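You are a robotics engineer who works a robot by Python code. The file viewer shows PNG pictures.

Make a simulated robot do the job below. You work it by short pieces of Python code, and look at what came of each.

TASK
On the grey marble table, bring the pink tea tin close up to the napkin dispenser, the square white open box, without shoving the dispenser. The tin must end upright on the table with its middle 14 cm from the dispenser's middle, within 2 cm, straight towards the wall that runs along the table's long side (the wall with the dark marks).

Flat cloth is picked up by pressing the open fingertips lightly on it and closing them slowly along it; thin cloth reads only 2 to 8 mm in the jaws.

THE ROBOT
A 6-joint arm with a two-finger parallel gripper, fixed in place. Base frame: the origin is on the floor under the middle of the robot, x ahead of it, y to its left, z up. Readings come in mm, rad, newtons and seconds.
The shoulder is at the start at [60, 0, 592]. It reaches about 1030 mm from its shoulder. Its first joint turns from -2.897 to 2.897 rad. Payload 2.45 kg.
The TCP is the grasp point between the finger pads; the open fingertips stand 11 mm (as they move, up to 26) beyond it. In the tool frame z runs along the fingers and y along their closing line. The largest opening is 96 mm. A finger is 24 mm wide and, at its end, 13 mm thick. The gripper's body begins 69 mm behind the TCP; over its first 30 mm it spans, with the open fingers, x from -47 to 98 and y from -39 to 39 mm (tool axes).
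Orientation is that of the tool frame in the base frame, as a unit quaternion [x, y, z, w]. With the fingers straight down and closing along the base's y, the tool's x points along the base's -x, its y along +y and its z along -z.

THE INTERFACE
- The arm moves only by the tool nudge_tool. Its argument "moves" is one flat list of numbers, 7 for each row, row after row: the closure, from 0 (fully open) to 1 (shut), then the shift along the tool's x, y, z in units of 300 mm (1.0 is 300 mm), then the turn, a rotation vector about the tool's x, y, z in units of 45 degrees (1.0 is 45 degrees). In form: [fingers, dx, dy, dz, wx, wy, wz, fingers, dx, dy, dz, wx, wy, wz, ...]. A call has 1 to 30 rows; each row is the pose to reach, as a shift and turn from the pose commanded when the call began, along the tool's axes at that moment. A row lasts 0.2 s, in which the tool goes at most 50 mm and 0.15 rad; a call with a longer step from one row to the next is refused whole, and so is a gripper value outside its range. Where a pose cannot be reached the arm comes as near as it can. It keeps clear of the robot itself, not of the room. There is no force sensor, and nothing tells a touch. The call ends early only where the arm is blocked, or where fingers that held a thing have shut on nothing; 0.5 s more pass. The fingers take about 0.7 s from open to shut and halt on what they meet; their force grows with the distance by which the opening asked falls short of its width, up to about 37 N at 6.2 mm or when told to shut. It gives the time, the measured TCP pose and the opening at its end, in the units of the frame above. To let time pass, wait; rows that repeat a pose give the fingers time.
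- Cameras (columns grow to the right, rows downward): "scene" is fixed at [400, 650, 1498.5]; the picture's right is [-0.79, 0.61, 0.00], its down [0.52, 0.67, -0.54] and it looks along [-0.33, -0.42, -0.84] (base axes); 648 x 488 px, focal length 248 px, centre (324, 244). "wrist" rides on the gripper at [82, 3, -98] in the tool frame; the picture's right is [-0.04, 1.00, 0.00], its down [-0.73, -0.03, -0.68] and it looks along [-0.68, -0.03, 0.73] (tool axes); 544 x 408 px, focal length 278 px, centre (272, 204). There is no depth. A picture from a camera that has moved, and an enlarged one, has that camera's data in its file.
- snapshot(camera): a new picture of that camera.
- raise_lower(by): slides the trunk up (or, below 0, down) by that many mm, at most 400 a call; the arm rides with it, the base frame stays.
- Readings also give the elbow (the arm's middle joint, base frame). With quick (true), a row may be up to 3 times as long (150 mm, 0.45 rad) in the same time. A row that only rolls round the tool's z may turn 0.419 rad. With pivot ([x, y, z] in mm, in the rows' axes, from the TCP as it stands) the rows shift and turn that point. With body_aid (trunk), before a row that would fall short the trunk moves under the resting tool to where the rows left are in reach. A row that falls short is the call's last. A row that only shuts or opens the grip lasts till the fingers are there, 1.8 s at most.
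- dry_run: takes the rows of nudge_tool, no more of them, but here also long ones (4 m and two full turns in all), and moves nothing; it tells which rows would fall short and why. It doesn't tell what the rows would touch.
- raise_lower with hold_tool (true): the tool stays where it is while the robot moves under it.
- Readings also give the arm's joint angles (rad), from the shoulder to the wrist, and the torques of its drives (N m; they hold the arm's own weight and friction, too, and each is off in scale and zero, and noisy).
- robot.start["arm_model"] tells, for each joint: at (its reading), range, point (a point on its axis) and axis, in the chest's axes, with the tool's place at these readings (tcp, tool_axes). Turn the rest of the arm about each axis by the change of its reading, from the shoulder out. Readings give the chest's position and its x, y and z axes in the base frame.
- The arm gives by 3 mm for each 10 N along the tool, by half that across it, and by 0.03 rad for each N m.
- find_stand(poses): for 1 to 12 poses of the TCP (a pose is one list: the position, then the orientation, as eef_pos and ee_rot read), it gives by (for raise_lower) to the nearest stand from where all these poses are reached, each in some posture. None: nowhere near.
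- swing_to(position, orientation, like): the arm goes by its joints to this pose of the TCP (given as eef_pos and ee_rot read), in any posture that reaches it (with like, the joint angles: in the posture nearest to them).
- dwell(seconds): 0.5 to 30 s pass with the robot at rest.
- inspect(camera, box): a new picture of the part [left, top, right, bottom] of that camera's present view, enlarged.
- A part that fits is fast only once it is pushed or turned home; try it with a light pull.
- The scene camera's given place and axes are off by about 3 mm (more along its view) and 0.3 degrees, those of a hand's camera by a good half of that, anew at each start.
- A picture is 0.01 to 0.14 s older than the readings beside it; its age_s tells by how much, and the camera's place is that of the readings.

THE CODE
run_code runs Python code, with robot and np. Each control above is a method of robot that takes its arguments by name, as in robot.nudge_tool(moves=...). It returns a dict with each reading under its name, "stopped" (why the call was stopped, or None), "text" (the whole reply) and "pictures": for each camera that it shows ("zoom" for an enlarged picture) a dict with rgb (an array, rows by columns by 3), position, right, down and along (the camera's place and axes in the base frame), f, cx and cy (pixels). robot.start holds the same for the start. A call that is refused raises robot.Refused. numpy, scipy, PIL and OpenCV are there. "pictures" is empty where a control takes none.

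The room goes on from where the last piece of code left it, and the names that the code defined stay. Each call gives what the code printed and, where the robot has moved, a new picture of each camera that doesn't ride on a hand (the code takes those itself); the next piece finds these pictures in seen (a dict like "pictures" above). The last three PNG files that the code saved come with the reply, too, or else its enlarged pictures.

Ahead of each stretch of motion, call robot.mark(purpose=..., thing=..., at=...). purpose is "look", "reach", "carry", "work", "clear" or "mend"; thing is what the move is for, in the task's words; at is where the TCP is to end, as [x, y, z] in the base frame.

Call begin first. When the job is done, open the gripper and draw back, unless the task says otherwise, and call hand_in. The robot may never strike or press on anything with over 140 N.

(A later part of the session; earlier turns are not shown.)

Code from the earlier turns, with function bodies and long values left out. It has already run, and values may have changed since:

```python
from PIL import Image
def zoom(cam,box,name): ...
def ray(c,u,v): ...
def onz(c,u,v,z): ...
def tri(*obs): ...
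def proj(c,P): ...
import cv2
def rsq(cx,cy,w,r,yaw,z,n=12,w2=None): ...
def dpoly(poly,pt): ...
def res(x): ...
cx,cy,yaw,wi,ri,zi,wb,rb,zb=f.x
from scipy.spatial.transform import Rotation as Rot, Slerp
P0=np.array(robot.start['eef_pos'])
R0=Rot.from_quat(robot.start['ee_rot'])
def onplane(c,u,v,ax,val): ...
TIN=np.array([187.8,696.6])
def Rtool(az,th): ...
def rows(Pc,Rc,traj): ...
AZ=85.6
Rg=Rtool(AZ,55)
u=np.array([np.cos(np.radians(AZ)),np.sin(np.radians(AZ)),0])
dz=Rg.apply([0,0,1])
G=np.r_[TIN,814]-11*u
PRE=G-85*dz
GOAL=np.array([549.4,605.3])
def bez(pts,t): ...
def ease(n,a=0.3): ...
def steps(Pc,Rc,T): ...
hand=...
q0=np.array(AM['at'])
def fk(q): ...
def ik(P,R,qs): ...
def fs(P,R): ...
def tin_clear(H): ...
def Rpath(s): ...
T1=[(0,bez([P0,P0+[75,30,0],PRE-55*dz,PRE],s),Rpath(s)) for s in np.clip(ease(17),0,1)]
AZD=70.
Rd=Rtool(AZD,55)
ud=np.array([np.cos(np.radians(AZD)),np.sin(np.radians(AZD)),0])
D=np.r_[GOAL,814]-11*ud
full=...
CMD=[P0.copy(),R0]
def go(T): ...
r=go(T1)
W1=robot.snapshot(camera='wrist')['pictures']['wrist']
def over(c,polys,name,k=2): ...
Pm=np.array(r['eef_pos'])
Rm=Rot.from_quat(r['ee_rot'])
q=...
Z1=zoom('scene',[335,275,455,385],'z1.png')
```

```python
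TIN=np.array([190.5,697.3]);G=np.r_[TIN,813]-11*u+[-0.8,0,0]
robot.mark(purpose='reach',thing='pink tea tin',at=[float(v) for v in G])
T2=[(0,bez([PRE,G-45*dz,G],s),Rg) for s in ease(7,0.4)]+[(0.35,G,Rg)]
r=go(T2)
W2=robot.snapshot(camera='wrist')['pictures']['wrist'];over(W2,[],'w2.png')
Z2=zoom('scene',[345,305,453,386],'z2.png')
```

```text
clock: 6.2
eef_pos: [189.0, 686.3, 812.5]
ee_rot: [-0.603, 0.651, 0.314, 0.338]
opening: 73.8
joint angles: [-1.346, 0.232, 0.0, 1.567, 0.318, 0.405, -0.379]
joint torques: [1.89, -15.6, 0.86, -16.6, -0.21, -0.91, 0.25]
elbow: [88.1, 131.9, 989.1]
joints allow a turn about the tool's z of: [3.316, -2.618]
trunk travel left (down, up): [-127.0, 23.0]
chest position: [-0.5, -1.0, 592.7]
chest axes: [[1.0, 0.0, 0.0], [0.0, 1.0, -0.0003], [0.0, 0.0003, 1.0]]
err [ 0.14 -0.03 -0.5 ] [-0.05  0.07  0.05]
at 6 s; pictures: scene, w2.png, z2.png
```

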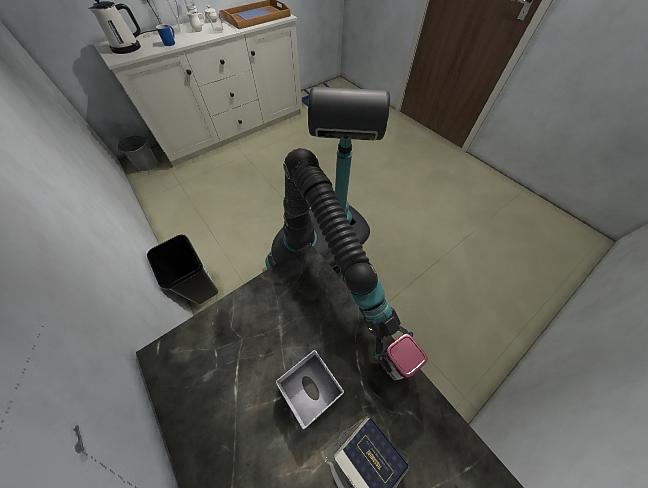

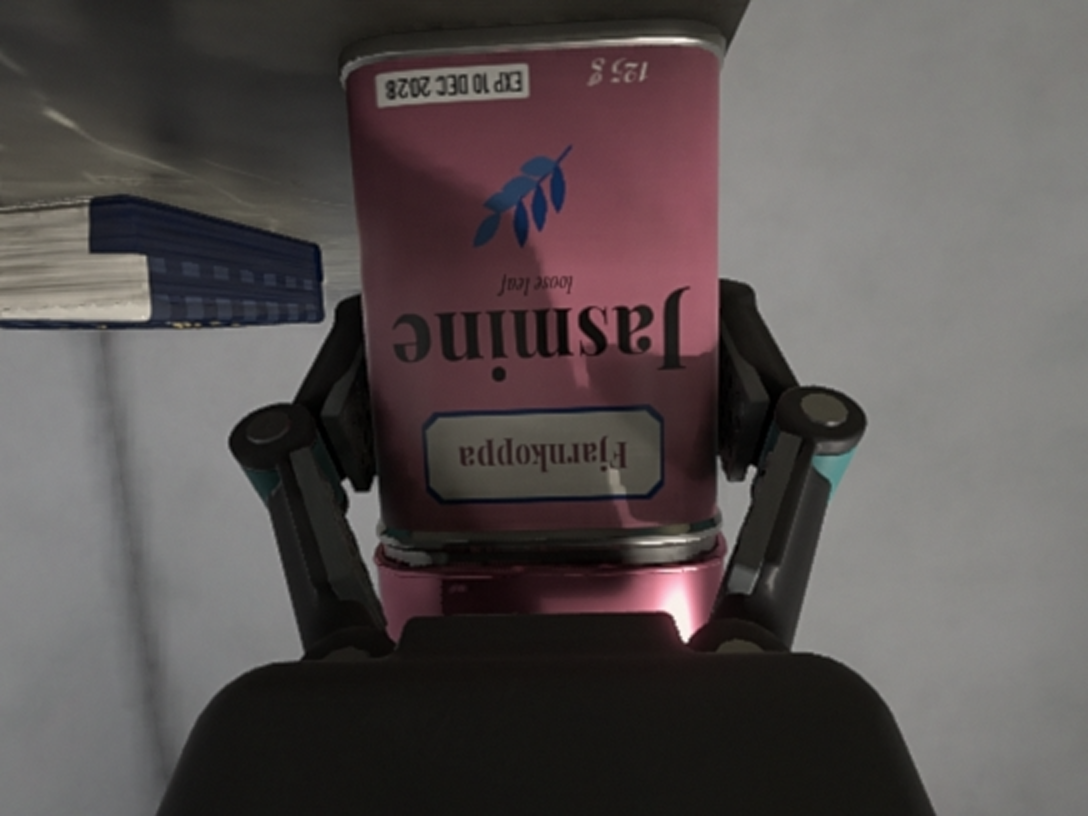

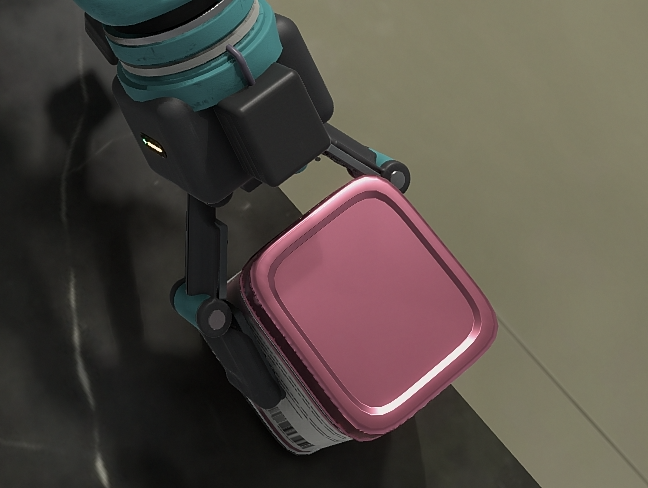

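```python
GOAL=np.array([551.,605.8]);D=np.r_[GOAL,813]-11*ud
from scipy.interpolate import BSpline
dv=(D-G);cp=np.array([G,G+[0,0,45],G+0.08*dv+[0,0,102],G+0.5*dv+[0,0,104],G+0.97*dv+[0,0,104],D+[0,0,55],D])
sp=BSpline(np.r_[[0]*3,np.linspace(0,1,5),[1]*3],cp,3);tt=np.linspace(0,1,600);C=sp(tt);L=np.r_[0,np.cumsum(np.linalg.norm(np.diff(C,axis=0),axis=1))]
n=22;t=np.arange(1,n+1)/n;ss=10*t**3-15*t**4+6*t**5;ss=0.5*ss+0.5*ease(n,0.35)
T3=[]
for s in ss:
    P=sp(np.interp(s*L[-1],L,tt));k=np.clip((P-G)[:2]@dv[:2]/(dv[:2]@dv[:2]),0,1)
    T3.append((0.35,P,Rtool(AZ+(AZD-AZ)*k,55)))
tinL=Rg.inv().apply(np.vstack([rsq(189.8,697.3,76,15,yaw,z) for z in (750,770,790,810)])-G)
def boxd(H,lo,hi): return np.linalg.norm(np.maximum(np.maximum(np.array(lo)-H,H-np.array(hi)),0),axis=1).min()
for g,P,R in T3:
    H=P+R.apply(hand);Tn=P+R.apply(tinL)
    print(P.round(),[round(boxd(X,*B)) for B in (([350,546,750],[471,666,807]),([320,715,750],[480,880,800])) for X in (H,Tn)])
print(steps(G,Rg,T3),robot.dry_run(moves=rows(G,Rg,T3))['text'])
```

```text
[189. 686. 815.] [89, 124, 73, 91]
[189. 686. 821.] [91, 124, 75, 90]
[190. 686. 832.] [93, 123, 77, 90]
[192. 685. 848.] [98, 121, 80, 87]
[199. 684. 867.] [101, 114, 85, 80]
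[215. 680. 888.] [99, 100, 92, 69]
[239. 674. 903.] [93, 81, 99, 56]
[270. 666. 911.] [85, 60, 108, 50]
[303. 657. 915.] [73, 46, 116, 53]
[337. 649. 916.] [70, 46, 117, 55]
[373. 640. 917.] [73, 47, 116, 58]
[408. 631. 917.] [71, 47, 120, 62]
[443. 622. 916.] [72, 46, 124, 66]
[476. 613. 913.] [71, 43, 126, 69]
[507. 606. 906.] [68, 36, 125, 71]
[531. 600. 891.] [59, 29, 119, 77]
[543. 597. 869.] [47, 31, 108, 80]
[546. 596. 848.] [30, 34, 98, 82]
[547. 596. 832.] [21, 35, 91, 83]
[547. 595. 821.] [20, 36, 88, 83]
[547. 595. 815.] [16, 36, 86, 83]
[547. 595. 813.] [15, 36, 86, 83]
(np.float64(36.51302499799192), 0.026888961117407382) every row is in reach
at 6 s; pictures: scene
```

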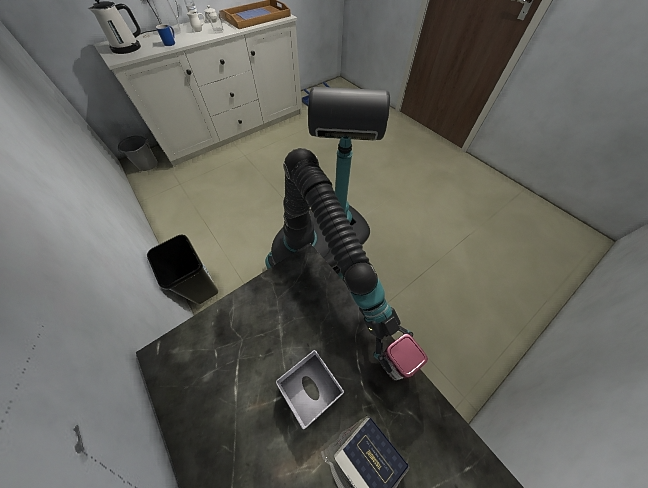

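```python
robot.mark(purpose='carry',thing='pink tea tin',at=[float(v) for v in D])
r=go(T3)
W3=robot.snapshot(camera='wrist')['pictures']['wrist'];over(W3,[],'w3.png')
Z3=zoom('scene',[190,310,360,438],'z3.png')
over(Z3,[rsq(549.4,605.3,wi,ri,np.radians(-20),zi),rsq(409.4,605.3,118.7,3,0,806)],'z3.png')
```

```text
clock: 10.9
eef_pos: [548.3, 596.2, 811.7]
ee_rot: [-0.509, 0.726, 0.266, 0.378]
opening: 73.8
joint angles: [-0.784, 0.445, 0.0, 1.257, 0.639, 0.625, -0.805]
joint torques: [2.02, -21.56, 0.6, -17.5, 0.3, -1.09, 0.18]
elbow: [215.0, 151.3, 949.7]
joints allow a turn about the tool's z of: [3.84, -2.094]
trunk travel left (down, up): [-127.0, 23.0]
chest position: [-0.4, -0.9, 592.7]
chest axes: [[1.0, 0.0, -0.0002], [0.0, 1.0, -0.0004], [0.0002, 0.0004, 1.0]]
err [ 1.06  0.74 -1.3 ] [0.09 0.05 0.11]
at 11 s; pictures: scene, w3.png, z3.png
```

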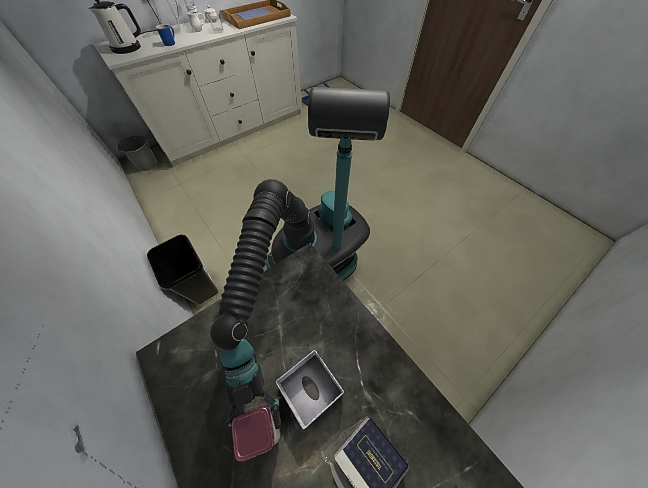

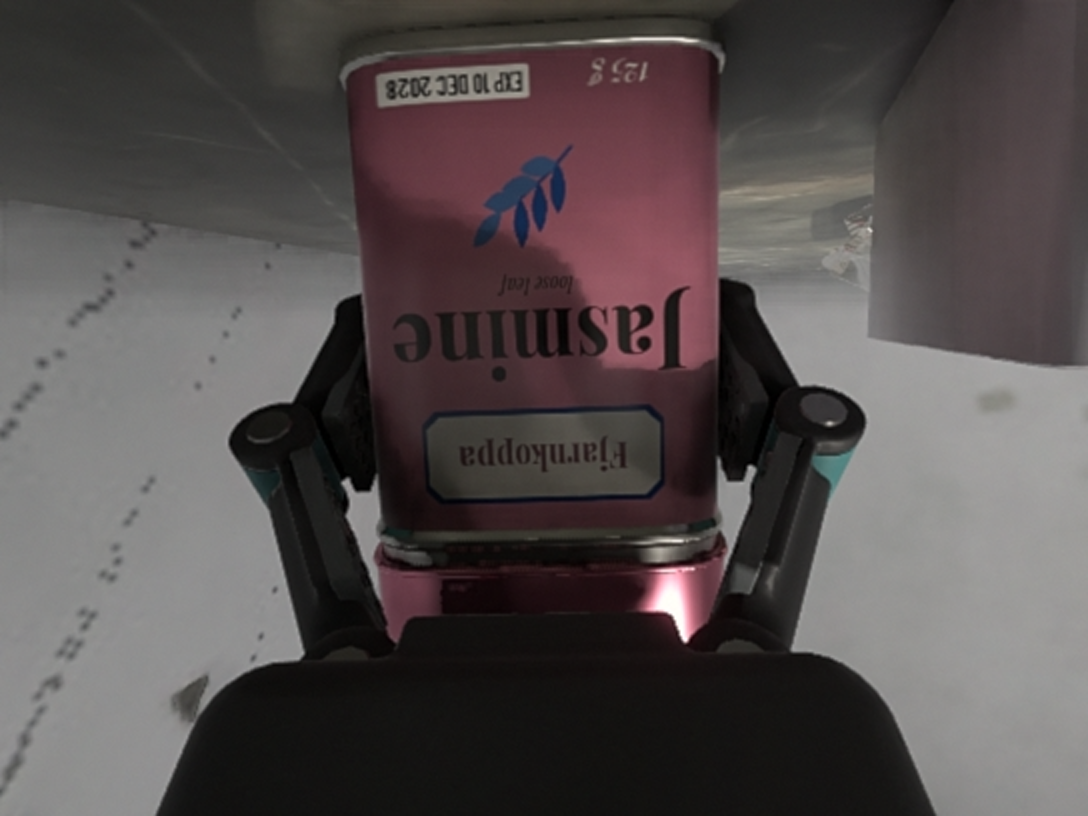

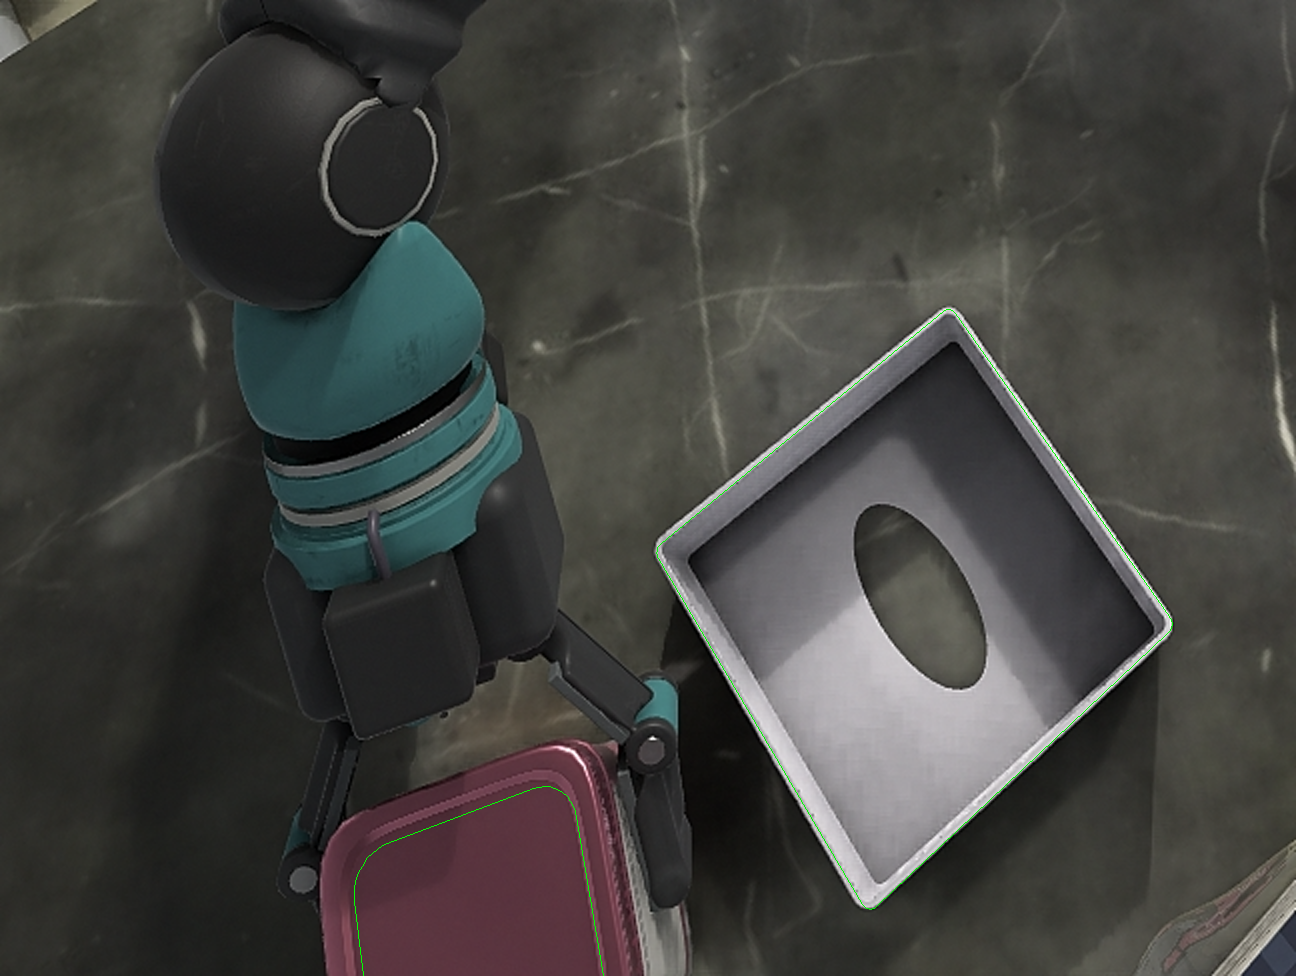

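```python
dd=Rd.apply([0,0,1]);E=D-135*dd+[0,0,50]
T4=[(0,D,Rd)]+[(0,bez([D,D-70*dd+[0,0,12],E],s),Rd) for s in ease(9,0.4)]
chk=robot.dry_run(moves=rows(D,Rd,T4))['text'];print(chk,[round(boxd(P+R.apply(hand),[350,546,750],[471,666,807])) for g,P,R in T4])
assert chk.startswith('every')
robot.mark(purpose='clear',thing='pink tea tin',at=[float(v) for v in E])
r=go(T4)
W4=robot.snapshot(camera='wrist')['pictures']['wrist'];over(W4,[],'w4.png')
Z4=zoom('scene',[205,338,405,488],'z4.png')
over(Z4,[rsq(549.4,605.3,wi,ri,np.radians(-20),zi),rsq(549.4,605.3,wb,rb,np.radians(-20),zb),rsq(409.4,605.3,118.7,3,0,806)],'z4.png')
```

```text
every row is in reach [15, 18, 15, 21, 38, 57, 78, 99, 115, 121]
clock: 13.7
eef_pos: [510.8, 492.2, 941.6]
ee_rot: [-0.508, 0.727, 0.266, 0.378]
opening: 96.0
joint angles: [-0.691, 0.208, 0.0, 1.267, 0.578, 0.866, -0.724]
joint torques: [2.21, -14.71, 0.32, -16.13, 0.12, -0.74, 0.26]
elbow: [155.2, 78.9, 992.1]
joints allow a turn about the tool's z of: [3.665, -2.269]
trunk travel left (down, up): [-127.0, 23.0]
chest position: [-0.5, -1.0, 592.7]
chest axes: [[1.0, 0.0, 0.0], [0.0, 1.0, -0.0002], [0.0, 0.0002, 1.0]]
err [1.38 0.65 1.17] [ 0.1   0.13 -0.03]
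at 14 s; pictures: scene, w4.png, z4.png
```

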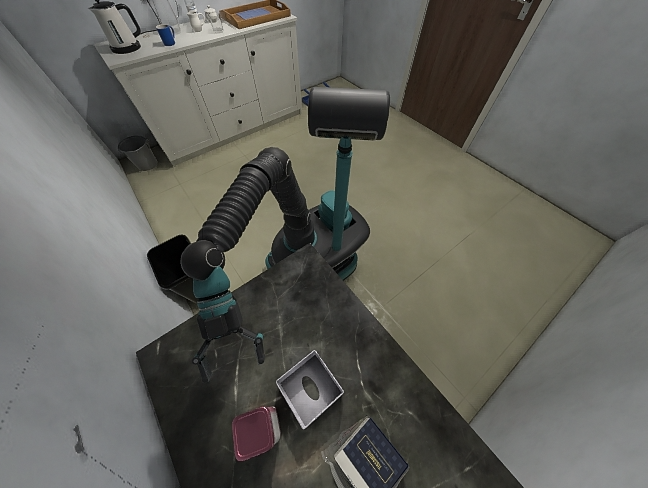

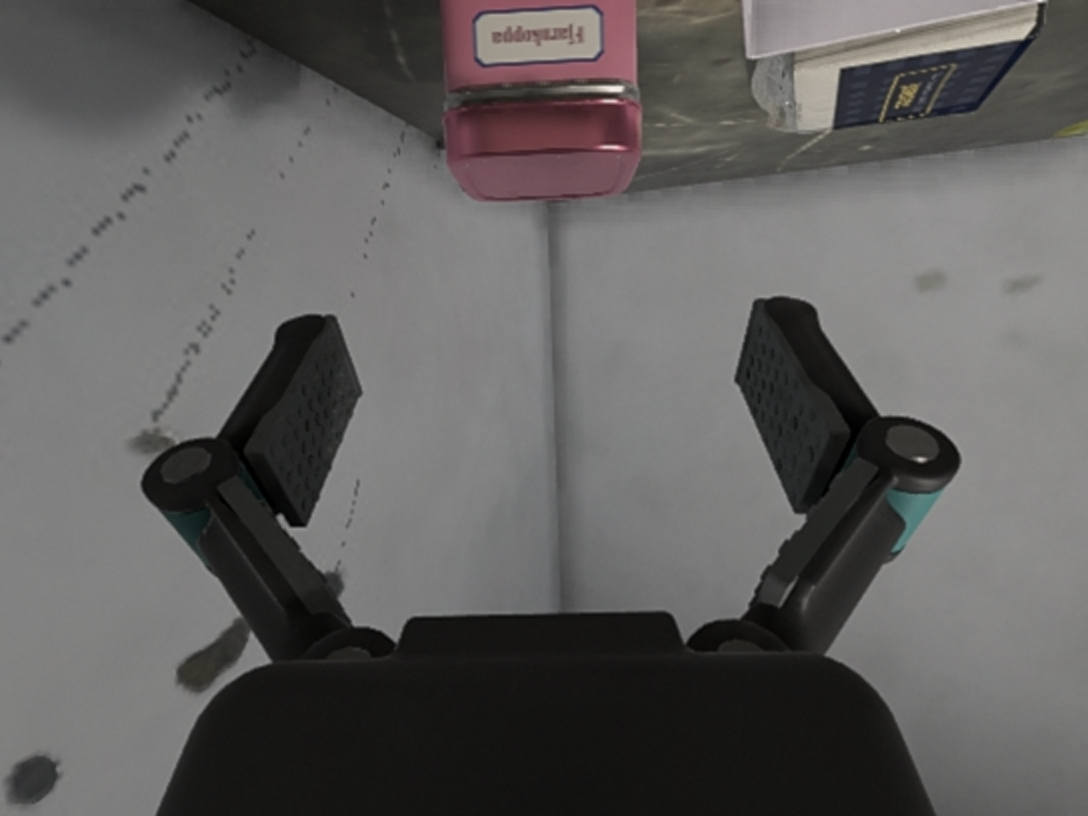

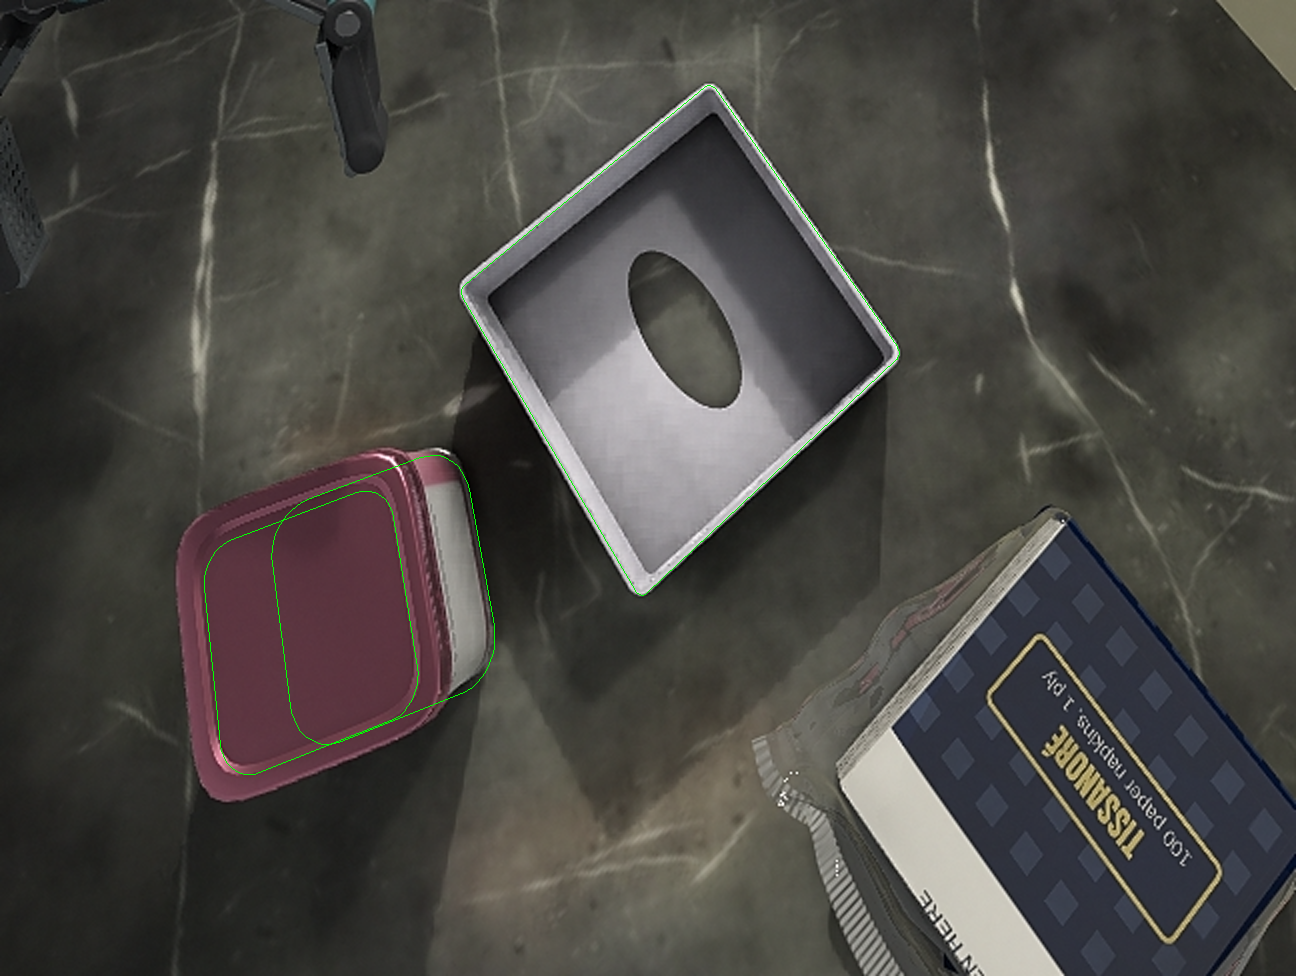

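Request:
hand_in()

```text
Handed in.
```

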